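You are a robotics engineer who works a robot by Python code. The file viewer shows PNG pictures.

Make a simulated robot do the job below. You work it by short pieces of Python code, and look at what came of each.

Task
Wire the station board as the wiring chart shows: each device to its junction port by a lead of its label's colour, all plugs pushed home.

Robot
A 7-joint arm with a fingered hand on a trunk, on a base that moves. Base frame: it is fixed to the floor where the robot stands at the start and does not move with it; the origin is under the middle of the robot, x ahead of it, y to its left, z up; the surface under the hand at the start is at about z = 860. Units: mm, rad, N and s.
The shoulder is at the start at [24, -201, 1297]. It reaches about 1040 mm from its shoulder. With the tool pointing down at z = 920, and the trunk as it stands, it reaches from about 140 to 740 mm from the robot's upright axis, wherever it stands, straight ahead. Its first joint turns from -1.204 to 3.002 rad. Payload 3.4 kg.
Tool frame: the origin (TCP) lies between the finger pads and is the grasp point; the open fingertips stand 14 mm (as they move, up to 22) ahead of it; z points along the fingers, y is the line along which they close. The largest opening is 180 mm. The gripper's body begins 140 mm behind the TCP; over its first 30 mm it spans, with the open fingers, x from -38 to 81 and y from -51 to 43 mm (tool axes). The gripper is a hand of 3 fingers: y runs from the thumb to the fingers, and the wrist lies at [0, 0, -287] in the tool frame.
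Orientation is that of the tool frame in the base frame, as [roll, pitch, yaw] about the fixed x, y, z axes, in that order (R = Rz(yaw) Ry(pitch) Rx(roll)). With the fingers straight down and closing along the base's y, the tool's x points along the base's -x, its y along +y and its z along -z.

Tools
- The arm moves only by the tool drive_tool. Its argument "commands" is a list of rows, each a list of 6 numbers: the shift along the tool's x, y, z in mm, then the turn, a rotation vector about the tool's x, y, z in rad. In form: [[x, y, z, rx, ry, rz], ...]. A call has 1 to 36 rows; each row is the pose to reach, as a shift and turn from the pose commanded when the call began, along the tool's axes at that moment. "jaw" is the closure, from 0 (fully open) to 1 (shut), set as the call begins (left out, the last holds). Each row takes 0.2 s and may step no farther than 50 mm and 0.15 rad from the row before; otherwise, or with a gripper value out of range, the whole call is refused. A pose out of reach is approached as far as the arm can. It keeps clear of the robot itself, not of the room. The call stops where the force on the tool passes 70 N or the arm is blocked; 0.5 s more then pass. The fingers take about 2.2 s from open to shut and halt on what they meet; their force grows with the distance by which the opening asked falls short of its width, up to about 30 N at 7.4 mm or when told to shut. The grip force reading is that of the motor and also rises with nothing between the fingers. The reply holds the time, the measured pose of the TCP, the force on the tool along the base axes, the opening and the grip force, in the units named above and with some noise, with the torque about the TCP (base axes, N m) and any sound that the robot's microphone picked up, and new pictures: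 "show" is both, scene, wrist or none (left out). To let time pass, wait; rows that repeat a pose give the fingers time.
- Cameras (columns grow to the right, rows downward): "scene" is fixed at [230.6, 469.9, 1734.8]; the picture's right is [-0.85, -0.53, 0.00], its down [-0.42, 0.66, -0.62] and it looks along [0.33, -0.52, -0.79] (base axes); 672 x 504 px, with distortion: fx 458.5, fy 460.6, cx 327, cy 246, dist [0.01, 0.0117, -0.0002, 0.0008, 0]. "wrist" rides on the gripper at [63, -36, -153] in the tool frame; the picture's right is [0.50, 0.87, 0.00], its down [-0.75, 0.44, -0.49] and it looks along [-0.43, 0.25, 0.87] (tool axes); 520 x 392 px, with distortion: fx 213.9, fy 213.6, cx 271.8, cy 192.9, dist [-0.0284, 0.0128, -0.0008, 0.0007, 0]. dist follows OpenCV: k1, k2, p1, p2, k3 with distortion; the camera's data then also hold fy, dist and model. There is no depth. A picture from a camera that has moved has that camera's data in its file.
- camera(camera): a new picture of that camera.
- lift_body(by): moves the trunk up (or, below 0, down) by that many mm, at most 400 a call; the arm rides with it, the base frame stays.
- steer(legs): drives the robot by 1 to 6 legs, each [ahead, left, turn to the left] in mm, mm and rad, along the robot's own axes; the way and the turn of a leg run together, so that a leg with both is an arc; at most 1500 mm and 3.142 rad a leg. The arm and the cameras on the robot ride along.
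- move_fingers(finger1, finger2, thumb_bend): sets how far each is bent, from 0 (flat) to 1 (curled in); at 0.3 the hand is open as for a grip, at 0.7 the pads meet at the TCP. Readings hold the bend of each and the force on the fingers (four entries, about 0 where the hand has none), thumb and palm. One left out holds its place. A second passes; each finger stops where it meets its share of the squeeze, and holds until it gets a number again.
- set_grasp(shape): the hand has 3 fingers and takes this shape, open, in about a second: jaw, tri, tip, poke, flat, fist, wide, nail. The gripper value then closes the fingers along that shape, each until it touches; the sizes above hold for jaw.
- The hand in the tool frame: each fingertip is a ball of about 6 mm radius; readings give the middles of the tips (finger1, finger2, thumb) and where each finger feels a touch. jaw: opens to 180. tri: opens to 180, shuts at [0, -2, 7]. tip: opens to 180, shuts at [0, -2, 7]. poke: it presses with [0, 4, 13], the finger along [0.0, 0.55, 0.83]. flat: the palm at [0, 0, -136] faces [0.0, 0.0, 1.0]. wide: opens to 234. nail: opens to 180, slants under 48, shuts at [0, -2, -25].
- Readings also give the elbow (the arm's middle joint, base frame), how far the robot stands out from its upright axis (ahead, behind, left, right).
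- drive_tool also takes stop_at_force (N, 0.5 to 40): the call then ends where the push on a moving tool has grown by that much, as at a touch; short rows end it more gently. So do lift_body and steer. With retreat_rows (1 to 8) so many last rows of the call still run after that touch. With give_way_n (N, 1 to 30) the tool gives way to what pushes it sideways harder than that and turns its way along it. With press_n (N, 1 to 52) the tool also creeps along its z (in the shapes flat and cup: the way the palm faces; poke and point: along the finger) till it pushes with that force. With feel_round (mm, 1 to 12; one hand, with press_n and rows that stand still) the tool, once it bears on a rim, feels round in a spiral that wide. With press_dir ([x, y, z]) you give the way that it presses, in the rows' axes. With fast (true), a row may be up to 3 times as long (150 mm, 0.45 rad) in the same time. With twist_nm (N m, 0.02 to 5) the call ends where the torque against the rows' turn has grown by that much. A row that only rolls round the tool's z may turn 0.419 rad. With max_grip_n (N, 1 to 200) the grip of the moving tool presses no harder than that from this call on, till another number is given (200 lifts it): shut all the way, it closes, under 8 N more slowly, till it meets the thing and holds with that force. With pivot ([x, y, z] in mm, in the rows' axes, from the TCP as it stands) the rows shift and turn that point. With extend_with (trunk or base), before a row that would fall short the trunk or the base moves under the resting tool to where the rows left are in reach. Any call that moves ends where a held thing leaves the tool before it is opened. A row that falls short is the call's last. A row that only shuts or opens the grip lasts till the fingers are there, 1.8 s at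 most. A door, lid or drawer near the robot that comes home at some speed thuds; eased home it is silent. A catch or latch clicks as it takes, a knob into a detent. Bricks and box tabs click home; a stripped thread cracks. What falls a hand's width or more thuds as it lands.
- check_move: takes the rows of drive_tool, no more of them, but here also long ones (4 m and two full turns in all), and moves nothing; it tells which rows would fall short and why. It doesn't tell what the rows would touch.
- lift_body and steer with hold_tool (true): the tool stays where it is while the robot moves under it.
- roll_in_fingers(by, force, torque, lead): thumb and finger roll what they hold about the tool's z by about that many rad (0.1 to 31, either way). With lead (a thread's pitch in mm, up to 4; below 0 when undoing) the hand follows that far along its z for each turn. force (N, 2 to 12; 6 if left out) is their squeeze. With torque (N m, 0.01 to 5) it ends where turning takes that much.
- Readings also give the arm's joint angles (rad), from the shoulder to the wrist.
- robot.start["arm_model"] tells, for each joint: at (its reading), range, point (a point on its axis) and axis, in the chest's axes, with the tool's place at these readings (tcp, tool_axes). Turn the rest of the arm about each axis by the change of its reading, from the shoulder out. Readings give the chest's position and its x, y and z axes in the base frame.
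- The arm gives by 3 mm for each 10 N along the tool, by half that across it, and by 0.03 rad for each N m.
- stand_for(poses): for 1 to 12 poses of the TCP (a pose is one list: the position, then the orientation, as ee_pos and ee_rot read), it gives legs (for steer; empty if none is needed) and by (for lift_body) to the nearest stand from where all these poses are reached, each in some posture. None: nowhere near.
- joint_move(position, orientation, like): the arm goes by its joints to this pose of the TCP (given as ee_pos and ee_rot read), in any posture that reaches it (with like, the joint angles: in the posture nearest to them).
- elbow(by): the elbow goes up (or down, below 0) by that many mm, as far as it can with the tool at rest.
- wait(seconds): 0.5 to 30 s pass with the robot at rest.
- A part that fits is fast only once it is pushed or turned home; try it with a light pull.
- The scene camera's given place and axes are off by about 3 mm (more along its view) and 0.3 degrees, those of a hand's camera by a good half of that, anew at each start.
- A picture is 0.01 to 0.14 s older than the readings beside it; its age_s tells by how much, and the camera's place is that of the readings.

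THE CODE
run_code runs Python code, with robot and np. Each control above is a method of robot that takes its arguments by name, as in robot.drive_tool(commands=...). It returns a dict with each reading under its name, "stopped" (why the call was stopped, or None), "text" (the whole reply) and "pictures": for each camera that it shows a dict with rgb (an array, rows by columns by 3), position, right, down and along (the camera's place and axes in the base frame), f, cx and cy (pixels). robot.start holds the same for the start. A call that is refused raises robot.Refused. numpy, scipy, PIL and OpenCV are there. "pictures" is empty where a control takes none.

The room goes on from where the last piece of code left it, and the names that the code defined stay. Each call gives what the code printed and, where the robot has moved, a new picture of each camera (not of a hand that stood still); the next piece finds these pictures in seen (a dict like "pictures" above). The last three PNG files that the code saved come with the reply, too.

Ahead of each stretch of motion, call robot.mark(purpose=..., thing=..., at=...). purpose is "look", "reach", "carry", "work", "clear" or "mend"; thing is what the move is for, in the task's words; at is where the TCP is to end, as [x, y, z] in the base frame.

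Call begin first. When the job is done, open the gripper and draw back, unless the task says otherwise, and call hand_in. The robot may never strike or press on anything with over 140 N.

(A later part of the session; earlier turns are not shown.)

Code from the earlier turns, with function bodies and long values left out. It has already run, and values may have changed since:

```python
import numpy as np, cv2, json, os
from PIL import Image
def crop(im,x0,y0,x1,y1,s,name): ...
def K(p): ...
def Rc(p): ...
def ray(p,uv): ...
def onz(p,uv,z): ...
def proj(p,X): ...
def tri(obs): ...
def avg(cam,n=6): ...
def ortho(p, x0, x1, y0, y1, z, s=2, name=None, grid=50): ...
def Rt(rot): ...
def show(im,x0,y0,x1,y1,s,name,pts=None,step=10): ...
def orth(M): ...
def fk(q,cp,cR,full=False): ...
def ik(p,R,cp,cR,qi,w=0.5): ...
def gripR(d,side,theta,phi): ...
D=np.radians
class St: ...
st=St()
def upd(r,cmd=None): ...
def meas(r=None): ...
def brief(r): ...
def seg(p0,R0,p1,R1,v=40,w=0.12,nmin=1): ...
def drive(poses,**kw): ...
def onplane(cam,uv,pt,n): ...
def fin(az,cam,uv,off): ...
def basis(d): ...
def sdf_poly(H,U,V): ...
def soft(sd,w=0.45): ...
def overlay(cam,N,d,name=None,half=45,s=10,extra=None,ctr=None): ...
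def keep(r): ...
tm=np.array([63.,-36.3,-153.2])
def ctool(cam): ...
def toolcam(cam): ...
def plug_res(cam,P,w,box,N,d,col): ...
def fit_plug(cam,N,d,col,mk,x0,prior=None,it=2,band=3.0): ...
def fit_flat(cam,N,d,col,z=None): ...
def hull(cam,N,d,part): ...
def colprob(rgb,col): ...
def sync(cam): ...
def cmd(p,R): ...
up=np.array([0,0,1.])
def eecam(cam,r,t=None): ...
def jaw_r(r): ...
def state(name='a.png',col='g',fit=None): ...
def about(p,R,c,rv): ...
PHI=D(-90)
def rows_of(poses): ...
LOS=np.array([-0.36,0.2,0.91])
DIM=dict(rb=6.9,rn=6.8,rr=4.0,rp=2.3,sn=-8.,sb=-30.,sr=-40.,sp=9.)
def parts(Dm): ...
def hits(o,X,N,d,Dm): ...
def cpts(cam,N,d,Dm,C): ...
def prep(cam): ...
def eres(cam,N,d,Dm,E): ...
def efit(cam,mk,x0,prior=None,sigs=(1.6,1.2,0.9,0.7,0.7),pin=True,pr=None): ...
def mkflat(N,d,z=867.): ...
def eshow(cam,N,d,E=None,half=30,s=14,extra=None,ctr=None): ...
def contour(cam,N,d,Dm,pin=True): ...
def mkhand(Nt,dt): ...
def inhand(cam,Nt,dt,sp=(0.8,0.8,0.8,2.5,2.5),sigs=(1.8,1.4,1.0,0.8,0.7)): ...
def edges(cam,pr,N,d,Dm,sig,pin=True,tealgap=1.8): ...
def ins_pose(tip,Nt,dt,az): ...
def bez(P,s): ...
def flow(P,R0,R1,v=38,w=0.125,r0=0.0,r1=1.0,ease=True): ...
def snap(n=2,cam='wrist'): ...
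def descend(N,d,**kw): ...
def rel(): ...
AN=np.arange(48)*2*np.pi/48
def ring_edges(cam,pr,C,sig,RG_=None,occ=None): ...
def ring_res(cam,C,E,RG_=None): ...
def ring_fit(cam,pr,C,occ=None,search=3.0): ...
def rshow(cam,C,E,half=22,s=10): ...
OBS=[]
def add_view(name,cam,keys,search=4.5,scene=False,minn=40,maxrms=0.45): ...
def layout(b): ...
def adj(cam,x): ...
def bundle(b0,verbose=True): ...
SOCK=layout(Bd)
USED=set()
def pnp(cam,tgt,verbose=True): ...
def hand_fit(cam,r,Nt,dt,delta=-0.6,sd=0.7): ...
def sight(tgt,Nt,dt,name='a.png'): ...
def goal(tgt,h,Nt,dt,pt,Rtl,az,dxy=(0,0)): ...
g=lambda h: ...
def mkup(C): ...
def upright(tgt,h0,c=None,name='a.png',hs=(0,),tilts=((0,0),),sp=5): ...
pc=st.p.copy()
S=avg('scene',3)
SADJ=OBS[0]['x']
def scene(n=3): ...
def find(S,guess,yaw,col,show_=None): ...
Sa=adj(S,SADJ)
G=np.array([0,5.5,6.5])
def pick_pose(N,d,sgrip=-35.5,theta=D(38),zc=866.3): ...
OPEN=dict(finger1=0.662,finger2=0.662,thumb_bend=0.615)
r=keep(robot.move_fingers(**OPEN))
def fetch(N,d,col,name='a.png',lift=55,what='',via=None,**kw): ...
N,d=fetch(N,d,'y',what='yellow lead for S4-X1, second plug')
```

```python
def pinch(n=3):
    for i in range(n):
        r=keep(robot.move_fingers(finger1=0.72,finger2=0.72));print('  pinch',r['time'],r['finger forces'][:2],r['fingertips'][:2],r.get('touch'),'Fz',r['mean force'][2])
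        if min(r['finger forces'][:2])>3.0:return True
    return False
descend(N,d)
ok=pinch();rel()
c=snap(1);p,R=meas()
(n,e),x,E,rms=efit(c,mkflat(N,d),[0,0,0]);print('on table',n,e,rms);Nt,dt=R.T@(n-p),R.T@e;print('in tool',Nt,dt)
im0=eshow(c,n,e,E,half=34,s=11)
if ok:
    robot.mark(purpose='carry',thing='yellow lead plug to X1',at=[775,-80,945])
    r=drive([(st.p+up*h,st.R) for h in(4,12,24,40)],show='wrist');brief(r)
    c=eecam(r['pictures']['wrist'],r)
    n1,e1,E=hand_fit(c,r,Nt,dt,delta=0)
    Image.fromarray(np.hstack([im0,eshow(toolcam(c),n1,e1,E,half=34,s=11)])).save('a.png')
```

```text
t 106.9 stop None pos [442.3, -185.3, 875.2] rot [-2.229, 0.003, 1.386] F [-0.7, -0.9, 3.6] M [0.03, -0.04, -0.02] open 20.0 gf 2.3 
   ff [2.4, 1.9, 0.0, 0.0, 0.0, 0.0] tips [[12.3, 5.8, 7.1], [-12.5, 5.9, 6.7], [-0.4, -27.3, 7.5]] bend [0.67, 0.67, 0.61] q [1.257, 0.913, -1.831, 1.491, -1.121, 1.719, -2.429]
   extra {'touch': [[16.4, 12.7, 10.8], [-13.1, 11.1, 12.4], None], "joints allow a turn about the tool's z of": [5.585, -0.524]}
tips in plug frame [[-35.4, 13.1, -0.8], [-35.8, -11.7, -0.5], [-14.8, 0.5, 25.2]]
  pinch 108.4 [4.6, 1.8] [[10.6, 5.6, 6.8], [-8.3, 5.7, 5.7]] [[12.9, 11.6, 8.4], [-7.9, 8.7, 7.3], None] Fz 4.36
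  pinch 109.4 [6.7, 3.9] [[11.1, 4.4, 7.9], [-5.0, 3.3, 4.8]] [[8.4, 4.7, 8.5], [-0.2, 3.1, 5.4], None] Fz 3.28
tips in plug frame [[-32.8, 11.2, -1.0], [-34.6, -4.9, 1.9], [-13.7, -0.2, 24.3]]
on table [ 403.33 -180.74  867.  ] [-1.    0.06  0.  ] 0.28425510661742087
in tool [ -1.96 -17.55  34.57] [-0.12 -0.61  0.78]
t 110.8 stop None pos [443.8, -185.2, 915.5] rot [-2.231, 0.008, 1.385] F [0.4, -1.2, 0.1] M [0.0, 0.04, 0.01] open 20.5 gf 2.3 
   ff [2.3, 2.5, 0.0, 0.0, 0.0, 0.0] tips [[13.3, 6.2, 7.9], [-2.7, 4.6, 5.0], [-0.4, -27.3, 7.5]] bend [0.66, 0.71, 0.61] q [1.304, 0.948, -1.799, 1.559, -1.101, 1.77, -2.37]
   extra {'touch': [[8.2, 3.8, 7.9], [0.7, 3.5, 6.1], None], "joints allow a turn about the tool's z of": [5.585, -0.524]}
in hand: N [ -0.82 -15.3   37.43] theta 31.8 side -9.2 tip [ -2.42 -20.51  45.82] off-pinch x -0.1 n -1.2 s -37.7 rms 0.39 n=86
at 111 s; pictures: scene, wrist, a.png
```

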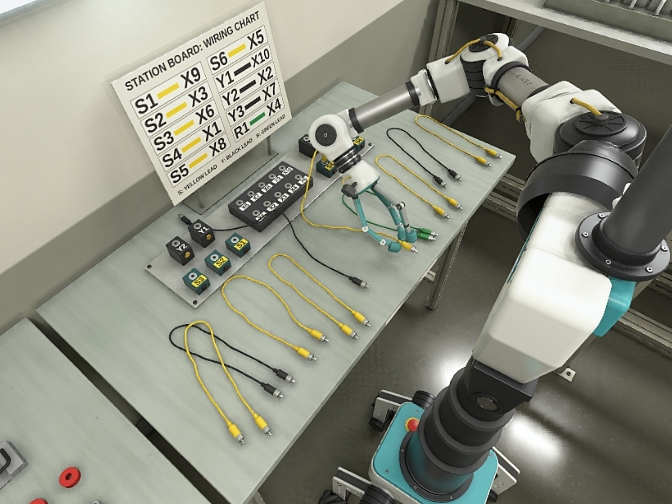

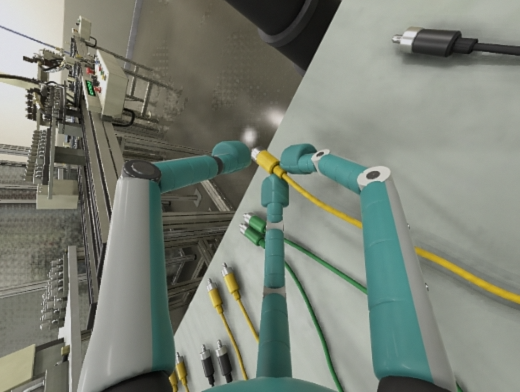

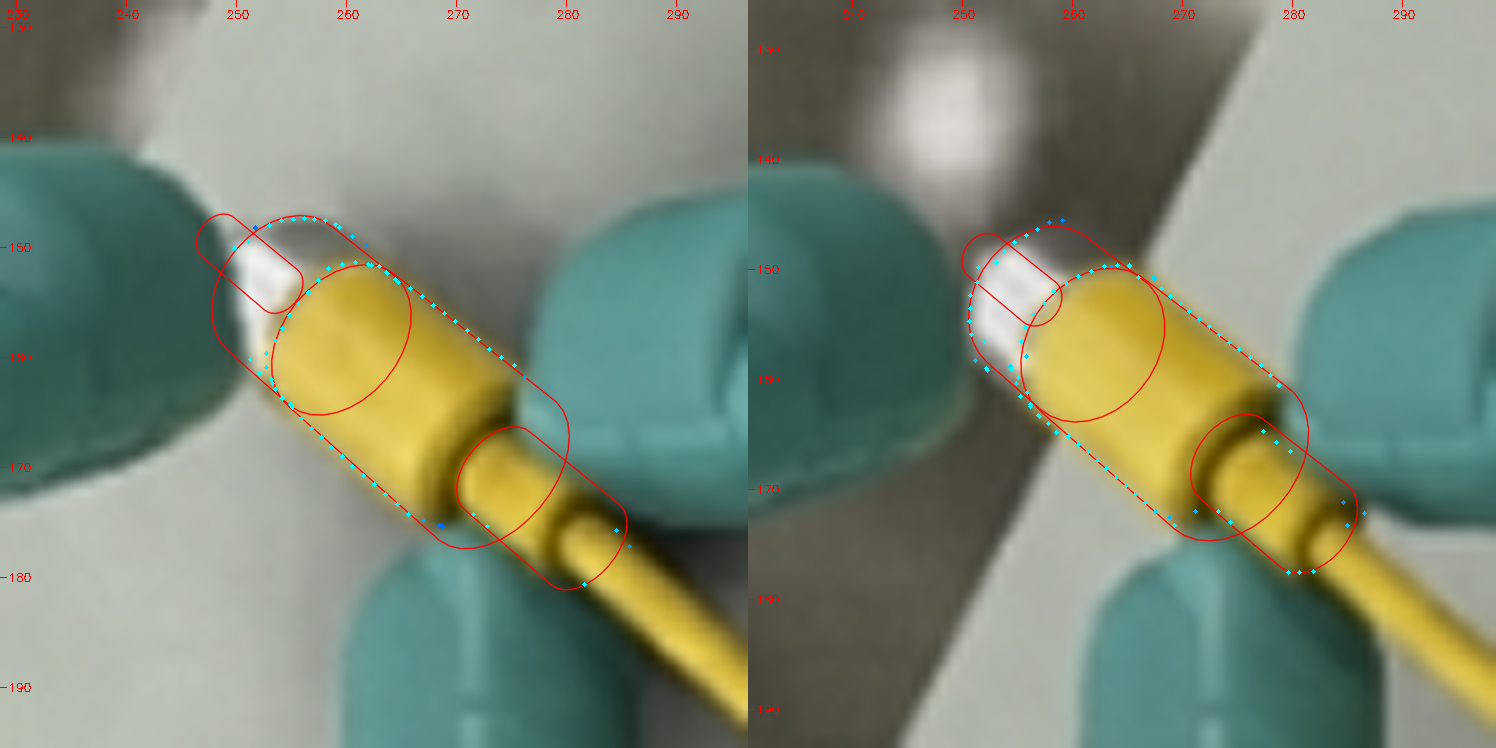

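```python
r=keep(robot.move_fingers(finger1=0.715,finger2=0.705));brief(r)
c=snap(1)
n1,e1,E=hand_fit(c,r,n1+[-2,0,0],e1,delta=0)
Image.fromarray(eshow(toolcam(c),n1,e1,E,half=34,s=14)).save('a.png')
```

```text
t 111.7 stop None pos [443.9, -185.1, 915.4] rot [-2.229, 0.006, 1.385] F [0.3, 1.3, 0.0] M [0.0, 0.01, -0.03] open 19.0 gf 2.7 
   ff [2.5, 2.4, 0.0, 0.0, 0.0, 0.0] tips [[8.4, 5.5, 7.1], [-8.4, 1.4, 8.3], [-0.4, -27.3, 7.5]] bend [0.68, 0.69, 0.61] q [1.304, 0.946, -1.799, 1.557, -1.1, 1.77, -2.37]
   extra {'mean force': [0.22, 0.25, -0.21], 'touch': [[3.4, 3.6, 6.7], [-2.8, 1.2, 7.2], None]}
in hand: N [ -2.15 -12.33  39.22] theta 29.2 side -7.1 tip [ -3.39 -17.17  47.89] off-pinch x 2.2 n 1.6 s -35.2 rms 0.36 n=42
at 112 s; pictures: scene, wrist, a.png
```

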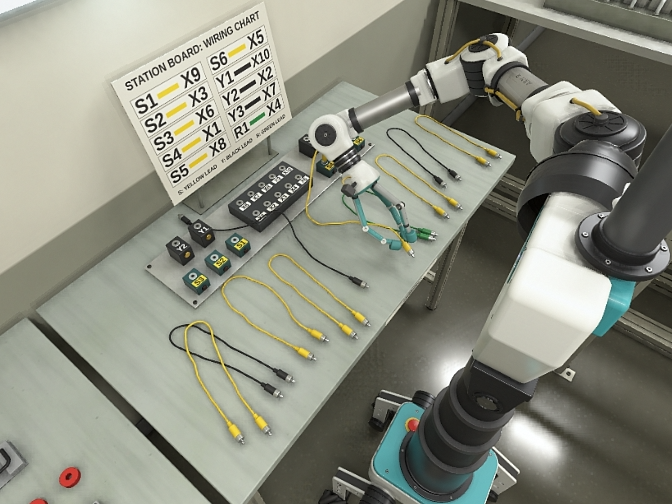

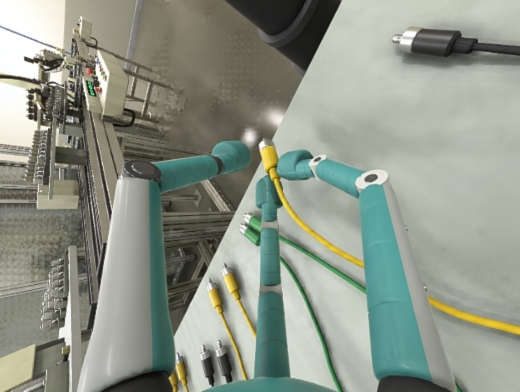

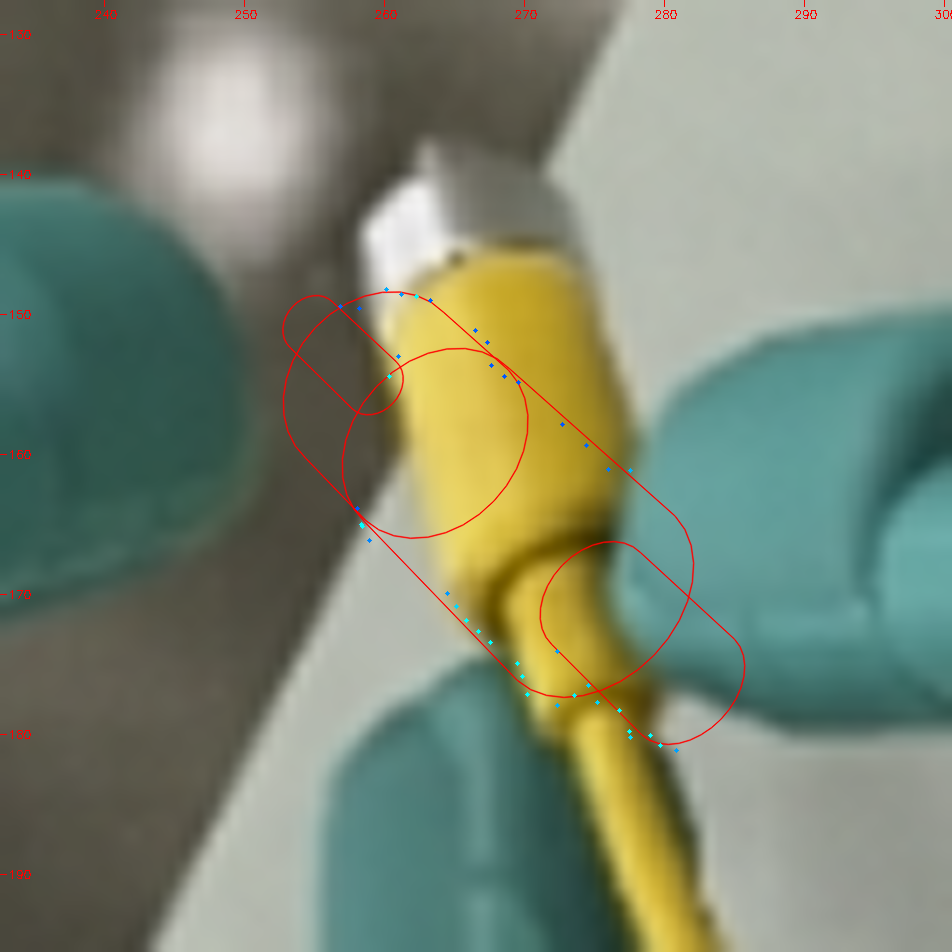

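```python
robot.mark(purpose='mend',thing='yellow lead for S4-X1, second plug',at=[455,-185,880])
st.p,st.R=meas()
r=drive([(st.p+[3,0,-10],st.R),(st.p+[8,0,-23],st.R),(st.p+[10,0,-31],st.R),(st.p+[10,0,-35],st.R)]);brief(r)
OPEN=dict(finger1=0.652,finger2=0.652,thumb_bend=0.632)
r=keep(robot.move_fingers(**OPEN));brief(r)
c=snap(1)
ortho(c,380,500,-240,-130,867,7,'a.png',10)
```

```text
t 113.1 stop None pos [452.7, -185.7, 879.7] rot [-2.229, 0.006, 1.385] F [0.5, -0.6, -0.2] M [0.01, -0.02, 0.02] open 19.0 gf 3.0 
   ff [2.4, 2.4, 0.0, 0.0, 0.1, 0.0] tips [[8.4, 5.5, 7.1], [-8.4, 1.4, 8.3], [-0.4, -27.3, 7.5]] bend [0.68, 0.69, 0.61] q [1.253, 0.899, -1.805, 1.468, -1.126, 1.745, -2.426]
   extra {'touch': [[4.3, 3.9, 6.8], [-3.6, 1.9, 7.1], None], "joints allow a turn about the tool's z of": [5.585, -0.524]}
t 114.0 stop None pos [453.2, -185.8, 879.8] rot [-2.229, 0.006, 1.385] F [0.8, 0.7, 0.1] M [-0.01, -0.01, -0.03] open 19.1 gf 0.0 
   ff [0.0, 0.0, 0.0, 0.1, 0.0, 0.1] tips [[15.2, 8.9, 6.9], [-15.2, 8.4, 7.8], [0.6, -21.6, 6.1]] bend [0.65, 0.66, 0.63] q [1.255, 0.899, -1.805, 1.466, -1.126, 1.745, -2.426]
   extra {'mean force': [0.1, 0.04, 0.11]}
at 114 s; pictures: scene, wrist, a.png
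```

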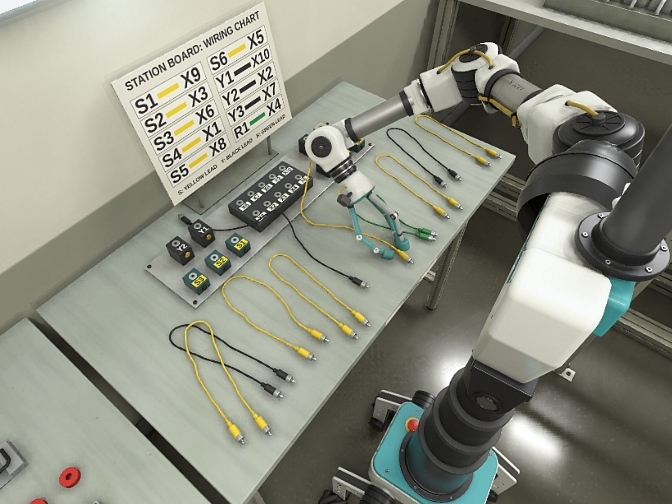

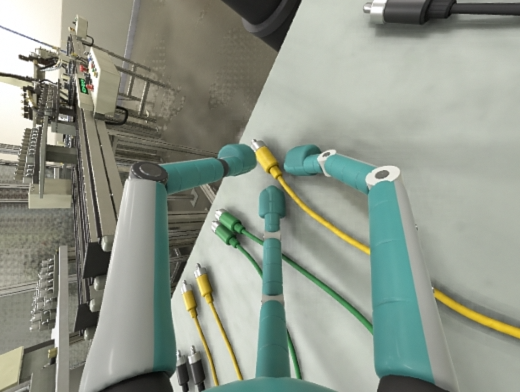

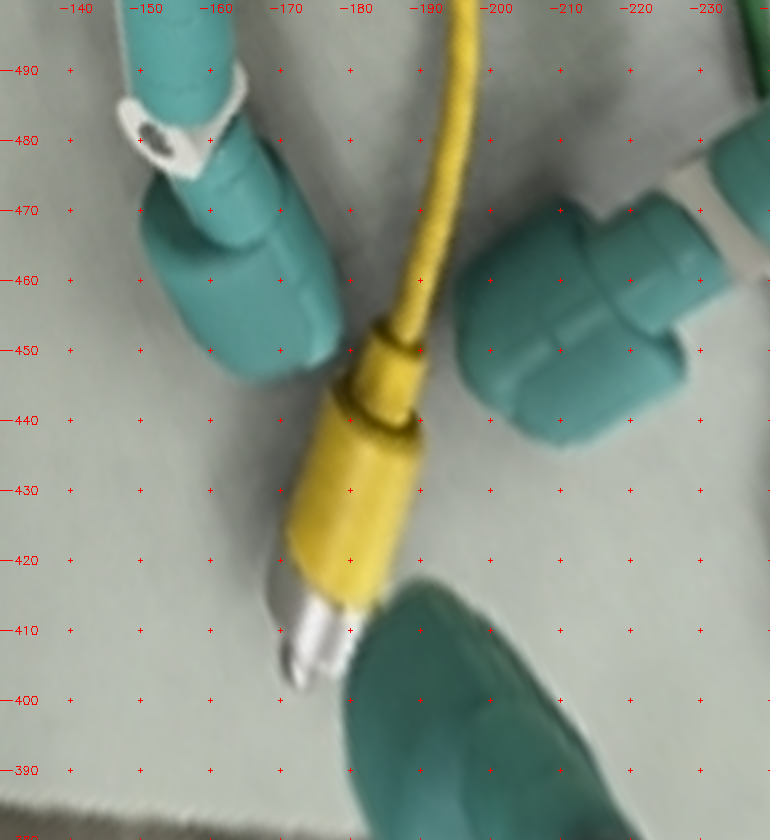

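```python
G=np.array([0,7.,7.5])
def pick_pose(N,d,sgrip=-24.5,theta=D(38),zc=866.0):
    d=np.array([d[0],d[1],0.]);d/=np.linalg.norm(d)
    R=gripR(d,up,theta,PHI);C=N+d*sgrip;C[2]=zc
    return C-R@G,R
def pinch(n=3):
    for i in range(n):
        r=keep(robot.move_fingers(finger1=0.71,finger2=0.71));print('  pinch',r['time'],r['finger forces'][:2],r['fingertips'][:2],r.get('touch'),'Fz',r['mean force'][2])
        if min(r['finger forces'][:2])>3.2:return True
    return False
def lift_check(N,d,what,at,hs=(4,12,24,40)):
    p,R=meas();Nt,dt=R.T@(N-p),R.T@d
    robot.mark(purpose='carry',thing=what,at=[float(v) for v in at])
    r=drive([(st.p+up*h,st.R) for h in hs],show='wrist');brief(r)
    c=eecam(r['pictures']['wrist'],r)
    n1,e1,E=hand_fit(c,r,Nt,dt)
    Image.fromarray(eshow(toolcam(c),n1,e1,E,half=34,s=11)).save('a.png');return n1,e1
e=np.array([-np.cos(D(17)),np.sin(D(17)),0]);n,e,_=fit_flat(c,np.array([412,-174.5,867.]),e,'y')
(N,d),x,E,rms=efit(c,mkflat(n,e),[0,0,0]);print(N,d,rms)
st.p,st.R=meas();pp,Rp=pick_pose(N,d)
r=drive([((st.p+pp)/2+up*3,Rp),(pp+up*2.5,Rp),(pp,Rp)]);brief(r);rel()
if pinch():
    rel();Nt,dt=lift_check(N,d,'yellow lead plug to X1',SOCK['X1']+[-10,0,25])
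```

```text
[ 411.87 -174.57  867.  ] [-0.95  0.3   0.  ] 0.3071072458148623
t 116.1 stop None pos [435.6, -181.7, 877.8] rot [-2.237, 0.0, 1.265] F [-1.1, -0.5, 2.0] M [-0.02, 0.0, -0.01] open 18.3 gf 1.1 
   ff [1.6, 1.2, 0.0, 0.1, 0.1, 0.0] tips [[15.3, 7.7, 6.8], [-15.2, 8.4, 7.8], [0.6, -21.6, 6.1]] bend [0.65, 0.65, 0.63] q [1.239, 0.981, -1.815, 1.538, -1.082, 1.655, -2.363]
   extra {'touch': [[13.0, 10.9, 13.1], [-12.7, 10.9, 13.9], None], "joints allow a turn about the tool's z of": [5.585, -0.698]}
tips in plug frame [[-24.1, 15.7, 0.5], [-23.9, -14.8, -0.6], [-6.6, 1.0, 24.0]]
  pinch 117.1 [2.2, 1.7] [[12.3, 7.2, 8.4], [-11.6, 7.0, 7.8]] [[9.5, 10.3, 15.3], [-10.0, 10.2, 14.8], None] Fz 3.3
  pinch 118.2 [2.4, 2.4] [[8.4, 3.8, 7.1], [-10.3, 4.2, 6.8]] [[2.1, 4.5, 6.7], [-4.1, 3.7, 7.7], None] Fz 1.07
  pinch 119.1 [5.1, 5.2] [[6.3, 3.8, 7.0], [-9.2, 5.0, 6.9]] [[2.8, 3.8, 7.0], [-5.1, 4.6, 6.4], None] Fz -0.08
tips in plug frame [[-21.4, 6.2, 1.3], [-22.3, -9.3, 0.4], [-6.5, 0.5, 21.8]]
t 120.5 stop None pos [436.6, -184.4, 916.1] rot [-2.238, -0.001, 1.264] F [-0.5, -0.4, -0.5] M [0.0, 0.0, 0.04] open 11.5 gf 5.1 
   ff [5.0, 5.1, 0.0, 0.0, 0.0, 0.1] tips [[6.3, 3.8, 7.0], [-9.2, 5.0, 6.9], [0.6, -21.6, 6.1]] bend [0.69, 0.68, 0.63] q [1.285, 1.021, -1.784, 1.604, -1.063, 1.705, -2.311]
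   extra {'touch': [[3.3, 4.3, 7.0], [-4.9, 4.1, 6.9], None], "joints allow a turn about the tool's z of": [5.411, -0.698]}
in hand: N [ -1.91 -10.19  24.22] theta 38.7 side -5.7 tip [ -2.9  -16.41  31.99] off-pinch x 1.8 n -0.6 s -22.5 rms 0.41 n=52
at 120 s; pictures: scene, wrist, a.png
```

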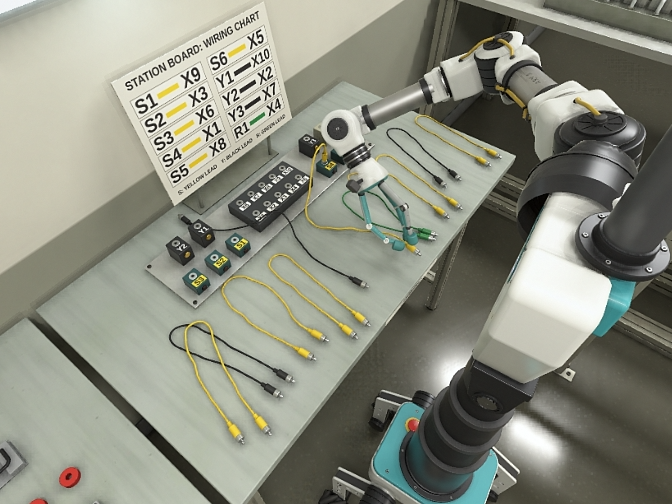

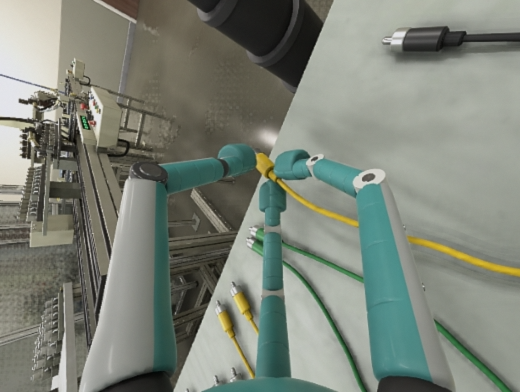

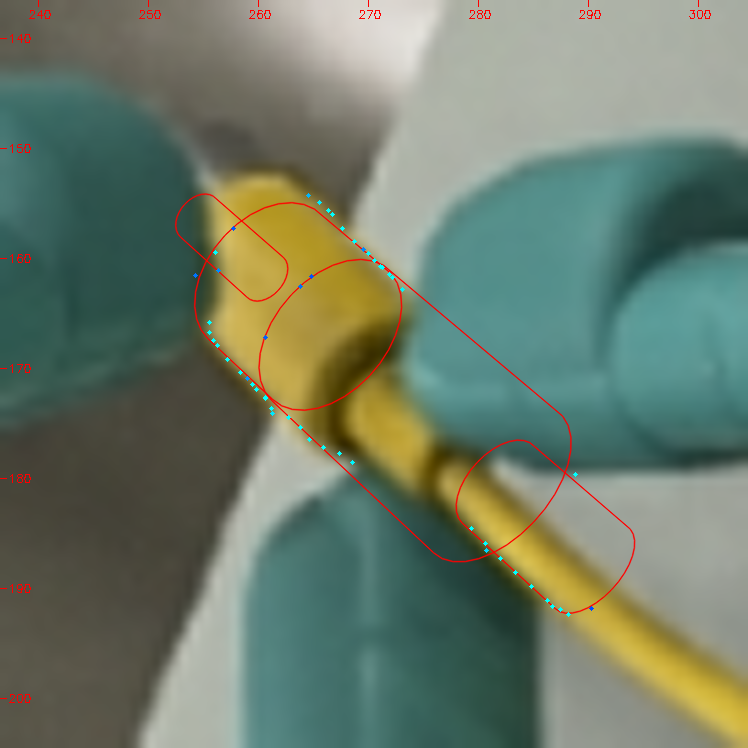

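```python
def hand_search(cam,r,ss=(24,),ths=(38,),sides=(0,),delta=-0.6,name='a.png'):
    P=np.mean(r['fingertips'][:2],0);tc=toolcam(cam);pr=prep(tc);best=[]
    for s0 in ss:
      for th in ths:
        for sd in sides:
            e0=np.array([np.sin(D(sd)),-np.cos(D(sd))*np.sin(D(th)),np.cos(D(sd))*np.cos(D(th))]);mk=mkhand(P+e0*s0,e0)
            def prior(x):
                n,e=mk(x);nn=np.cross(e,[1.,0,0]);nn/=np.linalg.norm(nn);v=n-P;a=v-(v@e)*e
                return 0.6*np.array([a[0]/0.5,(a@nn-delta)/0.7,x[2]/6.0,x[3]/8,x[4]/8])
            (n,e),x,E,rms=efit(tc,mk,np.zeros(5),prior=prior,sigs=(2.0,1.4,1.0,0.7),pin=False,pr=pr)
            res=np.abs(eres(tc,n,e,DIM,E))/np.sqrt(E[3]);best.append(((E[3]*np.exp(-(res/0.45)**2)).sum(),n,e,E,rms))
    best.sort(key=lambda b:-b[0])
    for sc,n,e,E,rms in best[:3]:
        nn=np.cross(e,[1.,0,0]);v=n-P;a=v-(v@e)*e
        print('score %.0f N'%sc,n,'theta %.1f side %.1f'%(np.degrees(np.arctan2(-e[1],e[2])),np.degrees(np.arcsin(e[0]))),'tip',n+e*DIM['sp'],'off x %.1f n %.1f s %.1f'%(a[0],a@nn,-v@e),'rms %.2f n=%d'%(rms,len(E[0])))
    sc,n,e,E,rms=best[0]
    if name:Image.fromarray(eshow(tc,n,e,E,half=30,s=14)).save(name)
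    return n,e,E
c=eecam(st.r['pictures']['wrist'],st.r)
Nt,dt,E=hand_search(c,st.r,ss=(34,38),ths=(22,28,34),sides=(-12,-6,0))
S=scene(3);p,R=meas();Image.fromarray(eshow(S,p+R@Nt,R@dt,None,half=21,s=18)).save('b.png')
```

```text
score 43 N [ -3.92 -16.92  39.17] theta 33.1 side -4.4 tip [ -4.69 -22.37  47.52] off x 0.5 n -0.3 s -38.7 rms 0.21 n=60
score 43 N [ -3.91 -16.95  39.16] theta 33.2 side -4.4 tip [ -4.68 -22.41  47.5 ] off x 0.5 n -0.2 s -38.7 rms 0.21 n=61
score 43 N [ -3.92 -16.94  39.16] theta 33.2 side -4.4 tip [ -4.7  -22.39  47.5 ] off x 0.5 n -0.2 s -38.7 rms 0.21 n=61
at 120 s; pictures: a.png, b.png
```

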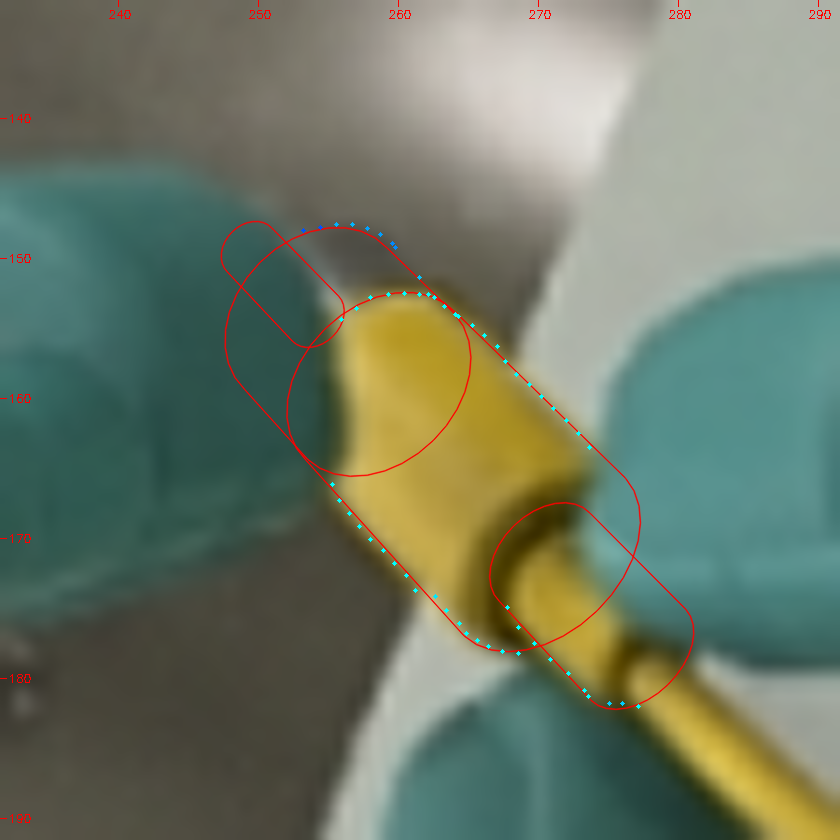

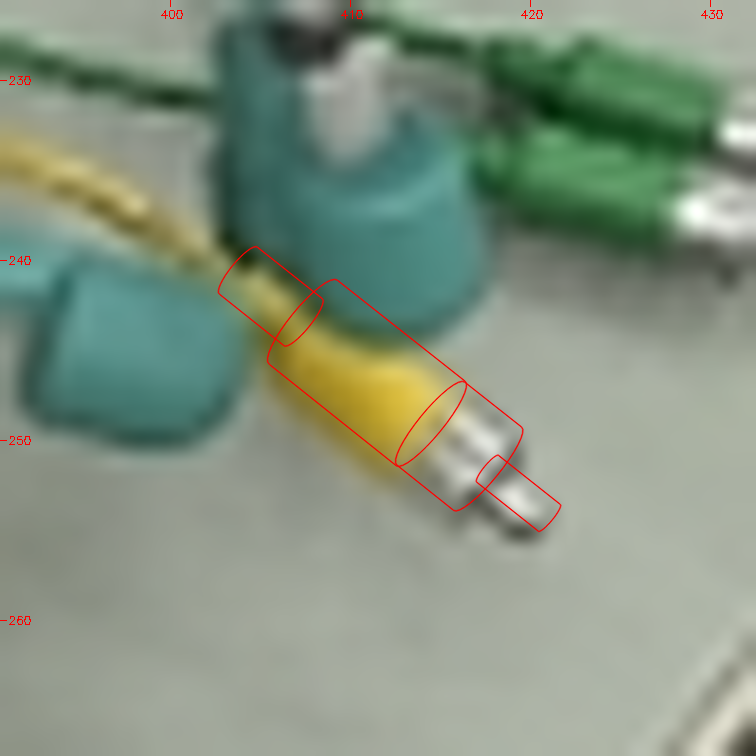

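```python
DB=2.3
def true_hand(n,e,db=None):
    v=n-tm;return n+v/np.linalg.norm(v)*(DB if db is None else db),e
def sight(tgt,Nt,dt,name='a.png',sc=True,wide=False):
    r=st.r;cam=eecam(r['pictures']['wrist'],r) if 'wrist' in r['pictures'] else snap(1)
    S=adj(r['pictures']['scene'],SADJ) if 'scene' in r['pictures'] else None
    P=np.mean(r['fingertips'][:2],0);th=np.degrees(np.arctan2(-dt[1],dt[2]));sd=np.degrees(np.arcsin(dt[0]));s0=(Nt-P)@dt
    n,e,E=hand_search(cam,r,ss=(s0,),ths=(th-7,th,th+7) if wide else (th-3,th+3),sides=(sd-8,sd,sd+8) if wide else (sd,),name=None)
    c,o,EE=pnp(cam,tgt);p,R=ctool(c)
    n2,_=true_hand(n,e);tip=p+R@(n2+e*DIM['sp']);print('tip - socket',(tip-SOCK[tgt]).round(1),'pin dir',(R@e).round(3))
    im=eshow(c,p+R@n,R@e,E,half=34,s=12,extra=[proj(c,SOCK[tgt])],ctr=np.array([266,162]))
    u=np.c_[np.cos(AN),np.sin(AN),0*AN]
    for rr in(9,3):
        h=(proj(c,SOCK[tgt]+u*rr)-[266-34,162-34]+.5)*12-.5;cv2.polylines(im,[np.round(h*16).astype(np.int32)],True,(255,0,255),1,cv2.LINE_AA,4)
    if S is not None: im=np.hstack([im,eshow(S,p+R@n2,R@e,None,half=17,s=24,extra=[proj(S,SOCK[tgt])],ctr=proj(S,SOCK[tgt]+up*20))])
    Image.fromarray(im).save(name);st.cam=c;st.ps,st.Rs=st.p.copy(),st.R.copy();st.pt,st.Rt=p,R
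    return n,e
def carry(tgt,Nt,dt,az,h=11,what='',P=None,v=38,w=0.125,wide=False):
    st.p,st.R=meas();st.az=az
    ph,Rh=ins_pose(SOCK[tgt]+up*h,*true_hand(Nt,dt),az)
    hd=np.array([-np.cos(az),np.sin(az),0]);dirv=(ph-st.p)*[1,1,0];dirv/=np.linalg.norm(dirv)
    P=P or [st.p+dirv*50+up*70,ph+hd*40-dirv*25+up*70]
    ps=flow([st.p]+P+[ph],st.R,Rh,r1=0.92,v=v,w=w)
    t=robot.check_move(commands=rows_of(ps+[(ph-up*(h+12),Rh)]))['text']
    if 'every row is in reach' not in t: print(t);return None,None
    robot.mark(purpose='carry',thing=what,at=[float(v) for v in ph-up*(h+3)])
    r=drive(ps,show='both');brief(r)
    if r['stopped'] or min(r['finger forces'][:2])<1: print('NOT HELD?');return Nt,dt
    return sight(tgt,Nt,dt,wide=wide)
Nt,dt=carry('X1',Nt,dt,D(0),what='yellow lead plug to X1',wide=True)
```

```text
t 123.7 stop None pos [776.0, -75.1, 963.5] rot [2.566, -0.078, 1.453] F [-0.4, -0.2, 0.0] M [0.02, 0.01, 0.03] open 11.5 gf 5.5 
   ff [5.0, 5.0, 0.0, 0.0, 0.0, 0.0] tips [[6.3, 3.8, 7.0], [-9.2, 5.0, 6.9], [0.6, -21.6, 6.1]] bend [0.69, 0.68, 0.63] q [1.585, 0.754, -1.705, 1.85, -2.162, 1.21, -1.763]
   extra {'touch': [[2.9, 4.2, 6.8], [-4.9, 4.9, 6.5], None], "joints allow a turn about the tool's z of": [5.585, -1.571]}
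score 35 N [ -3.09 -21.06  35.23] theta 41.3 side -2.7 tip [ -3.56 -27.65  42.74] off x 0.2 n -0.5 s -38.1 rms 0.29 n=50
score 35 N [ -3.01 -21.2   35.02] theta 41.7 side -2.6 tip [ -3.47 -27.85  42.48] off x 0.2 n -0.4 s -38.0 rms 0.28 n=50
score 34 N [ -3.15 -21.38  34.94] theta 42.0 side -3.0 tip [ -3.67 -28.06  42.36] off x 0.3 n -0.4 s -38.1 rms 0.27 n=49
pnp [ 0.42  1.68  0.25  2.09 -0.59  0.78] {'X3': 0.06, 'X8': 0.16, 'X4': 0.05, 'X9': 0.04, 'X10': 0.06, 'S1': 0.04, 'Y1': 0.04} TCP shift [0.54 2.   0.17]
tip - socket [-8.3  6.5 12. ] pin dir [-0.14  0.05 -0.99]
at 124 s; pictures: scene, wrist, a.png
```

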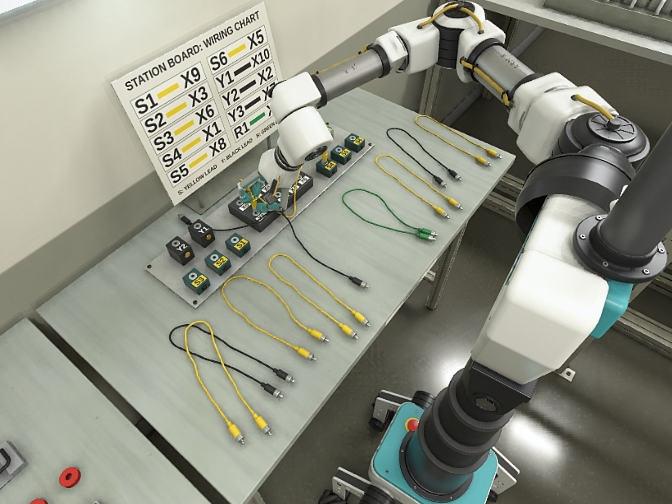

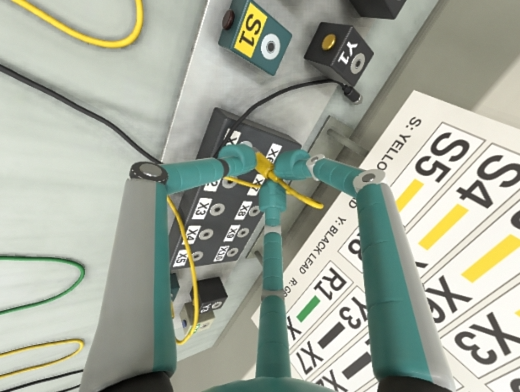

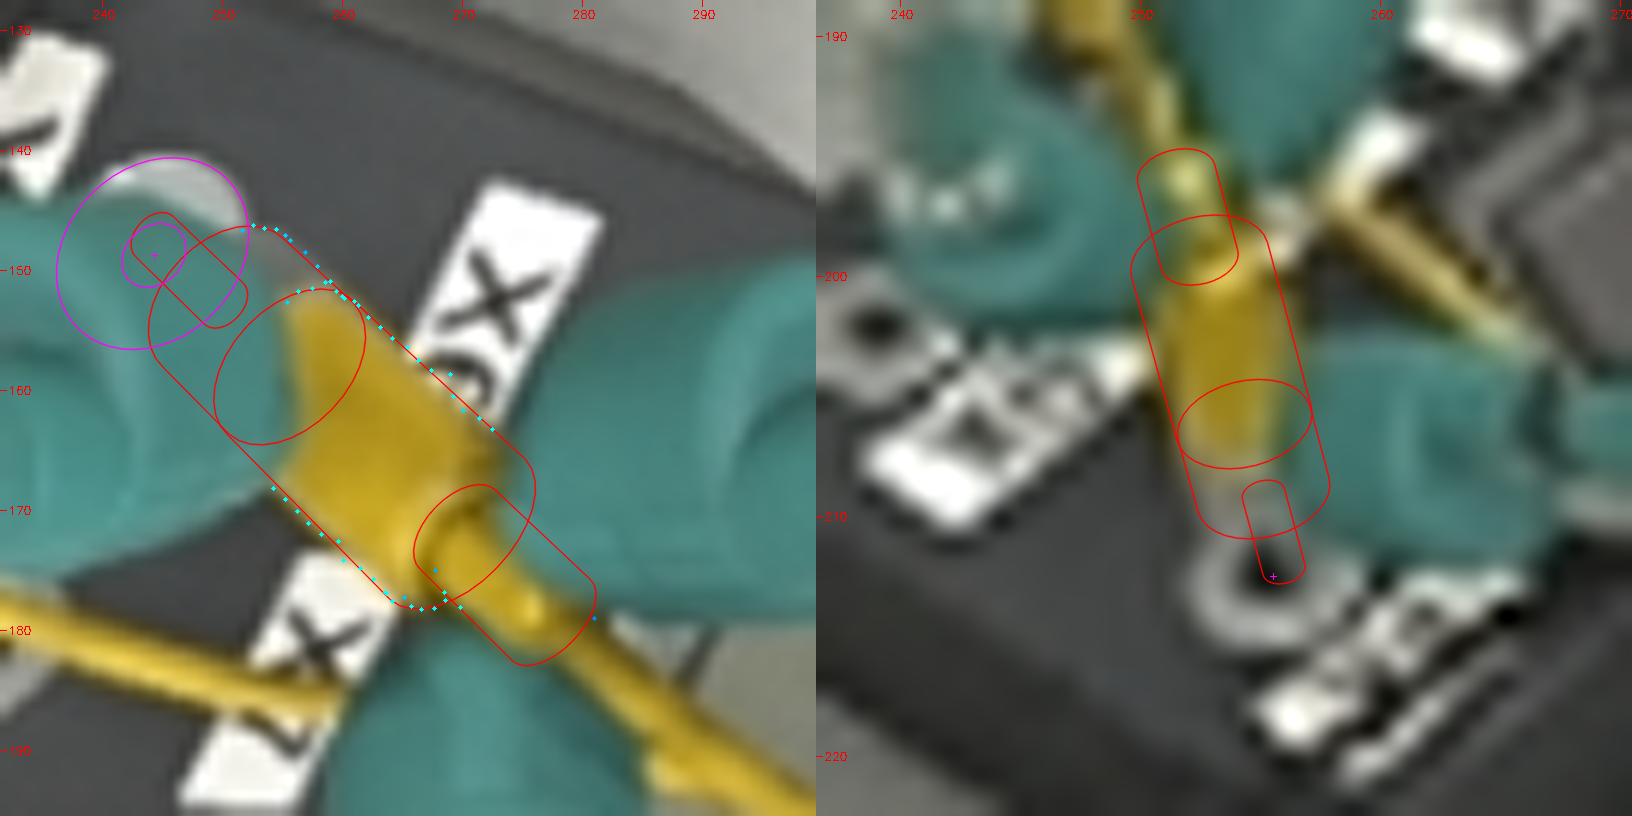

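```python
def goal(tgt,h,Nt,dt,dxy=(0,0)):
    pg,Rg=ins_pose(SOCK[tgt]+[dxy[0],dxy[1],h],*true_hand(Nt,dt),st.az)
    return st.ps+(pg-st.pt),Rg@st.Rt.T@st.Rs
robot.mark(purpose='work',thing='yellow lead plug into X1',at=[float(v) for v in goal('X1',-10,Nt,dt)[0]])
pg,Rg=goal('X1',4,Nt,dt)
r=drive(seg(st.p,st.R,pg,Rg,v=8,w=0.06),show='both');brief(r)
Nt,dt=sight('X1',Nt,dt)
```

```text
t 124.8 stop None pos [776.3, -80.2, 955.4] rot [2.417, -0.044, 1.517] F [-0.6, -0.3, 0.3] M [0.02, -0.02, 0.01] open 11.5 gf 4.6 
   ff [5.0, 4.9, 0.0, 0.1, 0.1, 0.1] tips [[6.3, 3.8, 7.0], [-9.2, 5.0, 6.9], [0.6, -21.6, 6.1]] bend [0.69, 0.68, 0.63] q [1.557, 0.778, -1.742, 1.96, -2.391, 1.199, -1.677]
   extra {'touch': [[2.3, 3.5, 7.5], [-4.3, 5.5, 7.2], None], "joints allow a turn about the tool's z of": [5.585, -1.92]}
score 32 N [ -2.93 -21.36  34.5 ] theta 42.4 side -2.7 tip [ -3.41 -28.09  41.87] off x 0.3 n -0.4 s -37.7 rms 0.29 n=50
score 31 N [ -2.89 -21.41  34.45] theta 42.6 side -2.7 tip [ -3.36 -28.16  41.81] off x 0.3 n -0.4 s -37.7 rms 0.30 n=48
pnp [ 0.64  1.84 -0.62  2.13  2.27  2.24] {'X1': 0.2, 'X3': 0.01, 'X8': 0.13, 'X4': 0.06, 'X9': 0.07, 'X10': 0.08, 'S1': 0.11, 'Y1': 0.07} TCP shift [ 0.58  2.32 -1.05]
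tip - socket [-1.2 -0.3  3.8] pin dir [-0.02 -0.   -1.  ]
at 125 s; pictures: scene, wrist, a.png
```

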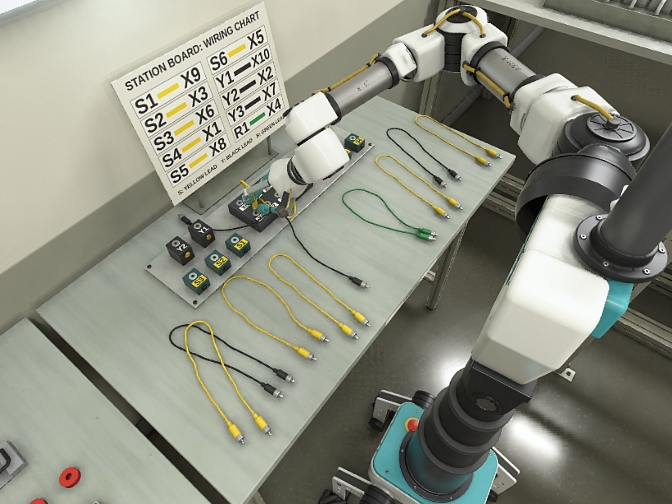

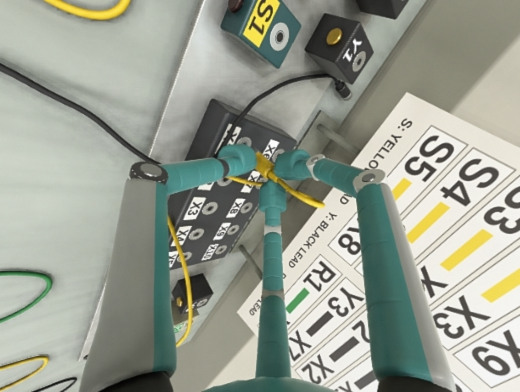

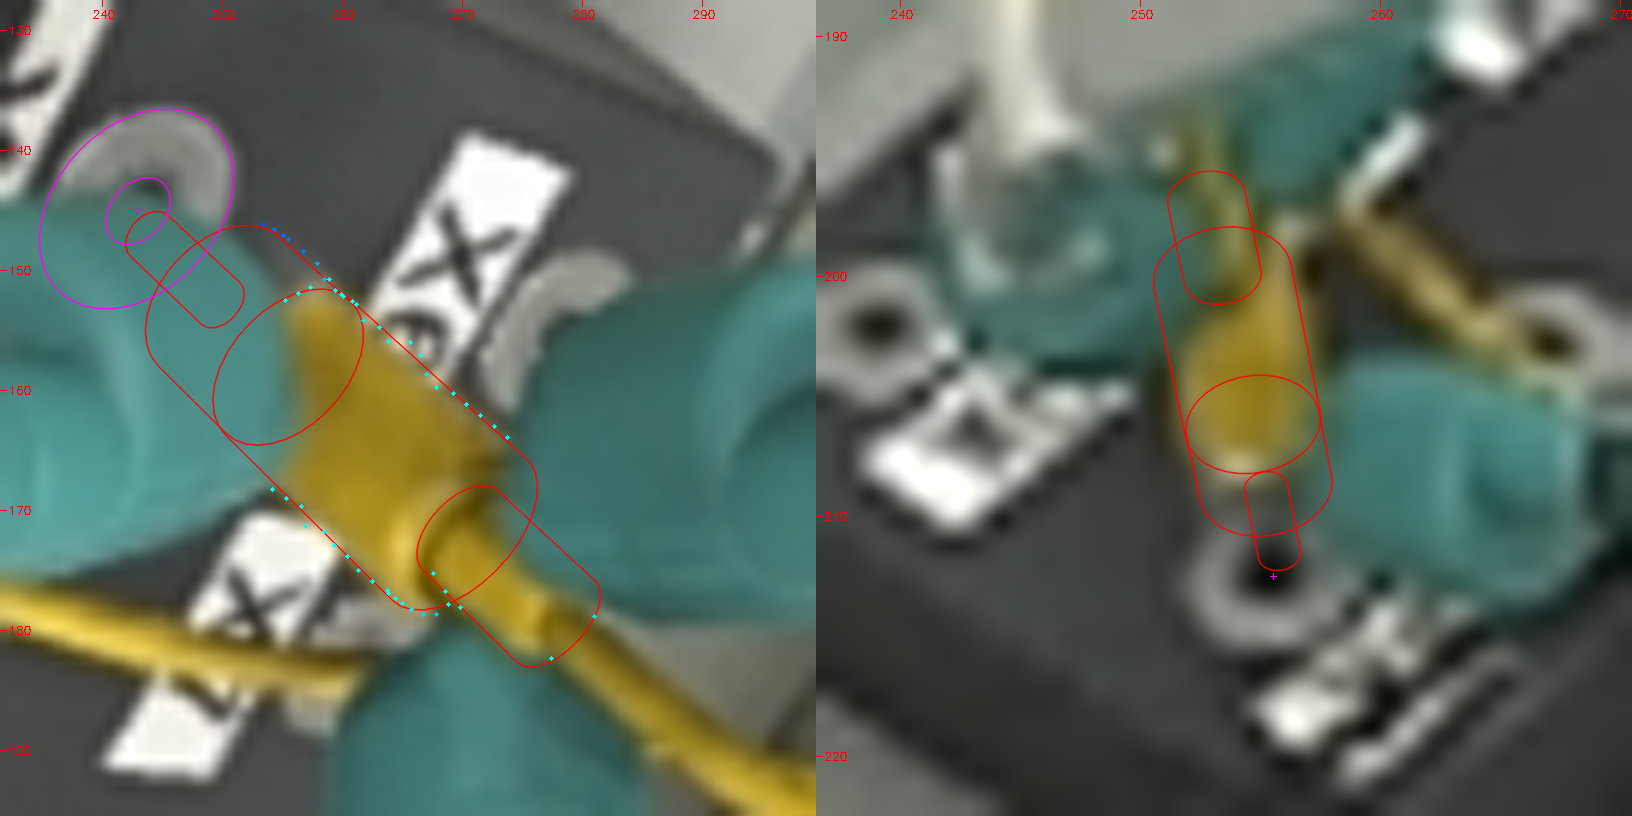

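```python
g=lambda h:goal('X1',h,Nt,dt)
r=drive([g(h) for h in(3,1.8,0.6,-.6,-1.8,-3,-4.2,-5.2)],stop_at_force=3,show='both');brief(r)
n1,e1=sight('X1',Nt,dt)
```

```text
t 127.3 stop stopped in row 8: the force on the tool changed by as much as was asked; the commanded pose now lies on the row's line, as far along as the tool got pos [776.9, -80.0, 948.3] rot [2.4, -0.05, 1.516] F [-0.1, -0.8, 1.3] M [-0.02, 0.01, 0.01] open 13.1 gf 5.7 
   ff [5.3, 5.1, 0.0, 0.0, 0.0, 0.1] tips [[5.9, 5.0, 6.4], [-8.6, 6.2, 6.4], [0.6, -21.6, 6.1]] bend [0.69, 0.68, 0.63] q [1.538, 0.777, -1.747, 1.965, -2.435, 1.194, -1.651]
   extra {'touch': [[2.8, 5.8, 7.1], [-5.0, 5.7, 6.9], None], "joints allow a turn about the tool's z of": [5.411, -1.92], 'stopped in row 8': "the force on the tool changed by as much as was asked; the commanded pose now lies on the row's line, as far along as the tool got"}
score 33 N [ -1.88 -21.92  32.47] theta 45.8 side -1.4 tip [ -2.13 -29.08  39.45] off x 0.4 n -0.5 s -37.9 rms 0.35 n=54
score 32 N [ -2.05 -21.71  32.89] theta 45.1 side -1.6 tip [ -2.33 -28.8   39.94] off x 0.3 n -0.5 s -38.0 rms 0.34 n=54
pnp [ 0.27  2.24 -1.1  -0.13  1.77  3.49] {'X3': 0.04, 'X8': 0.06, 'X4': 0.05, 'X9': 0.18, 'X10': 0.02, 'S1': 0.01, 'Y1': 0.03, 'Y3': 0.08} TCP shift [ 0.34  2.68 -1.32]
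tip - socket [-2.3  1.8 -2.2] pin dir [-0.06  0.03 -1.  ]
at 127 s; pictures: scene, wrist, a.png
```

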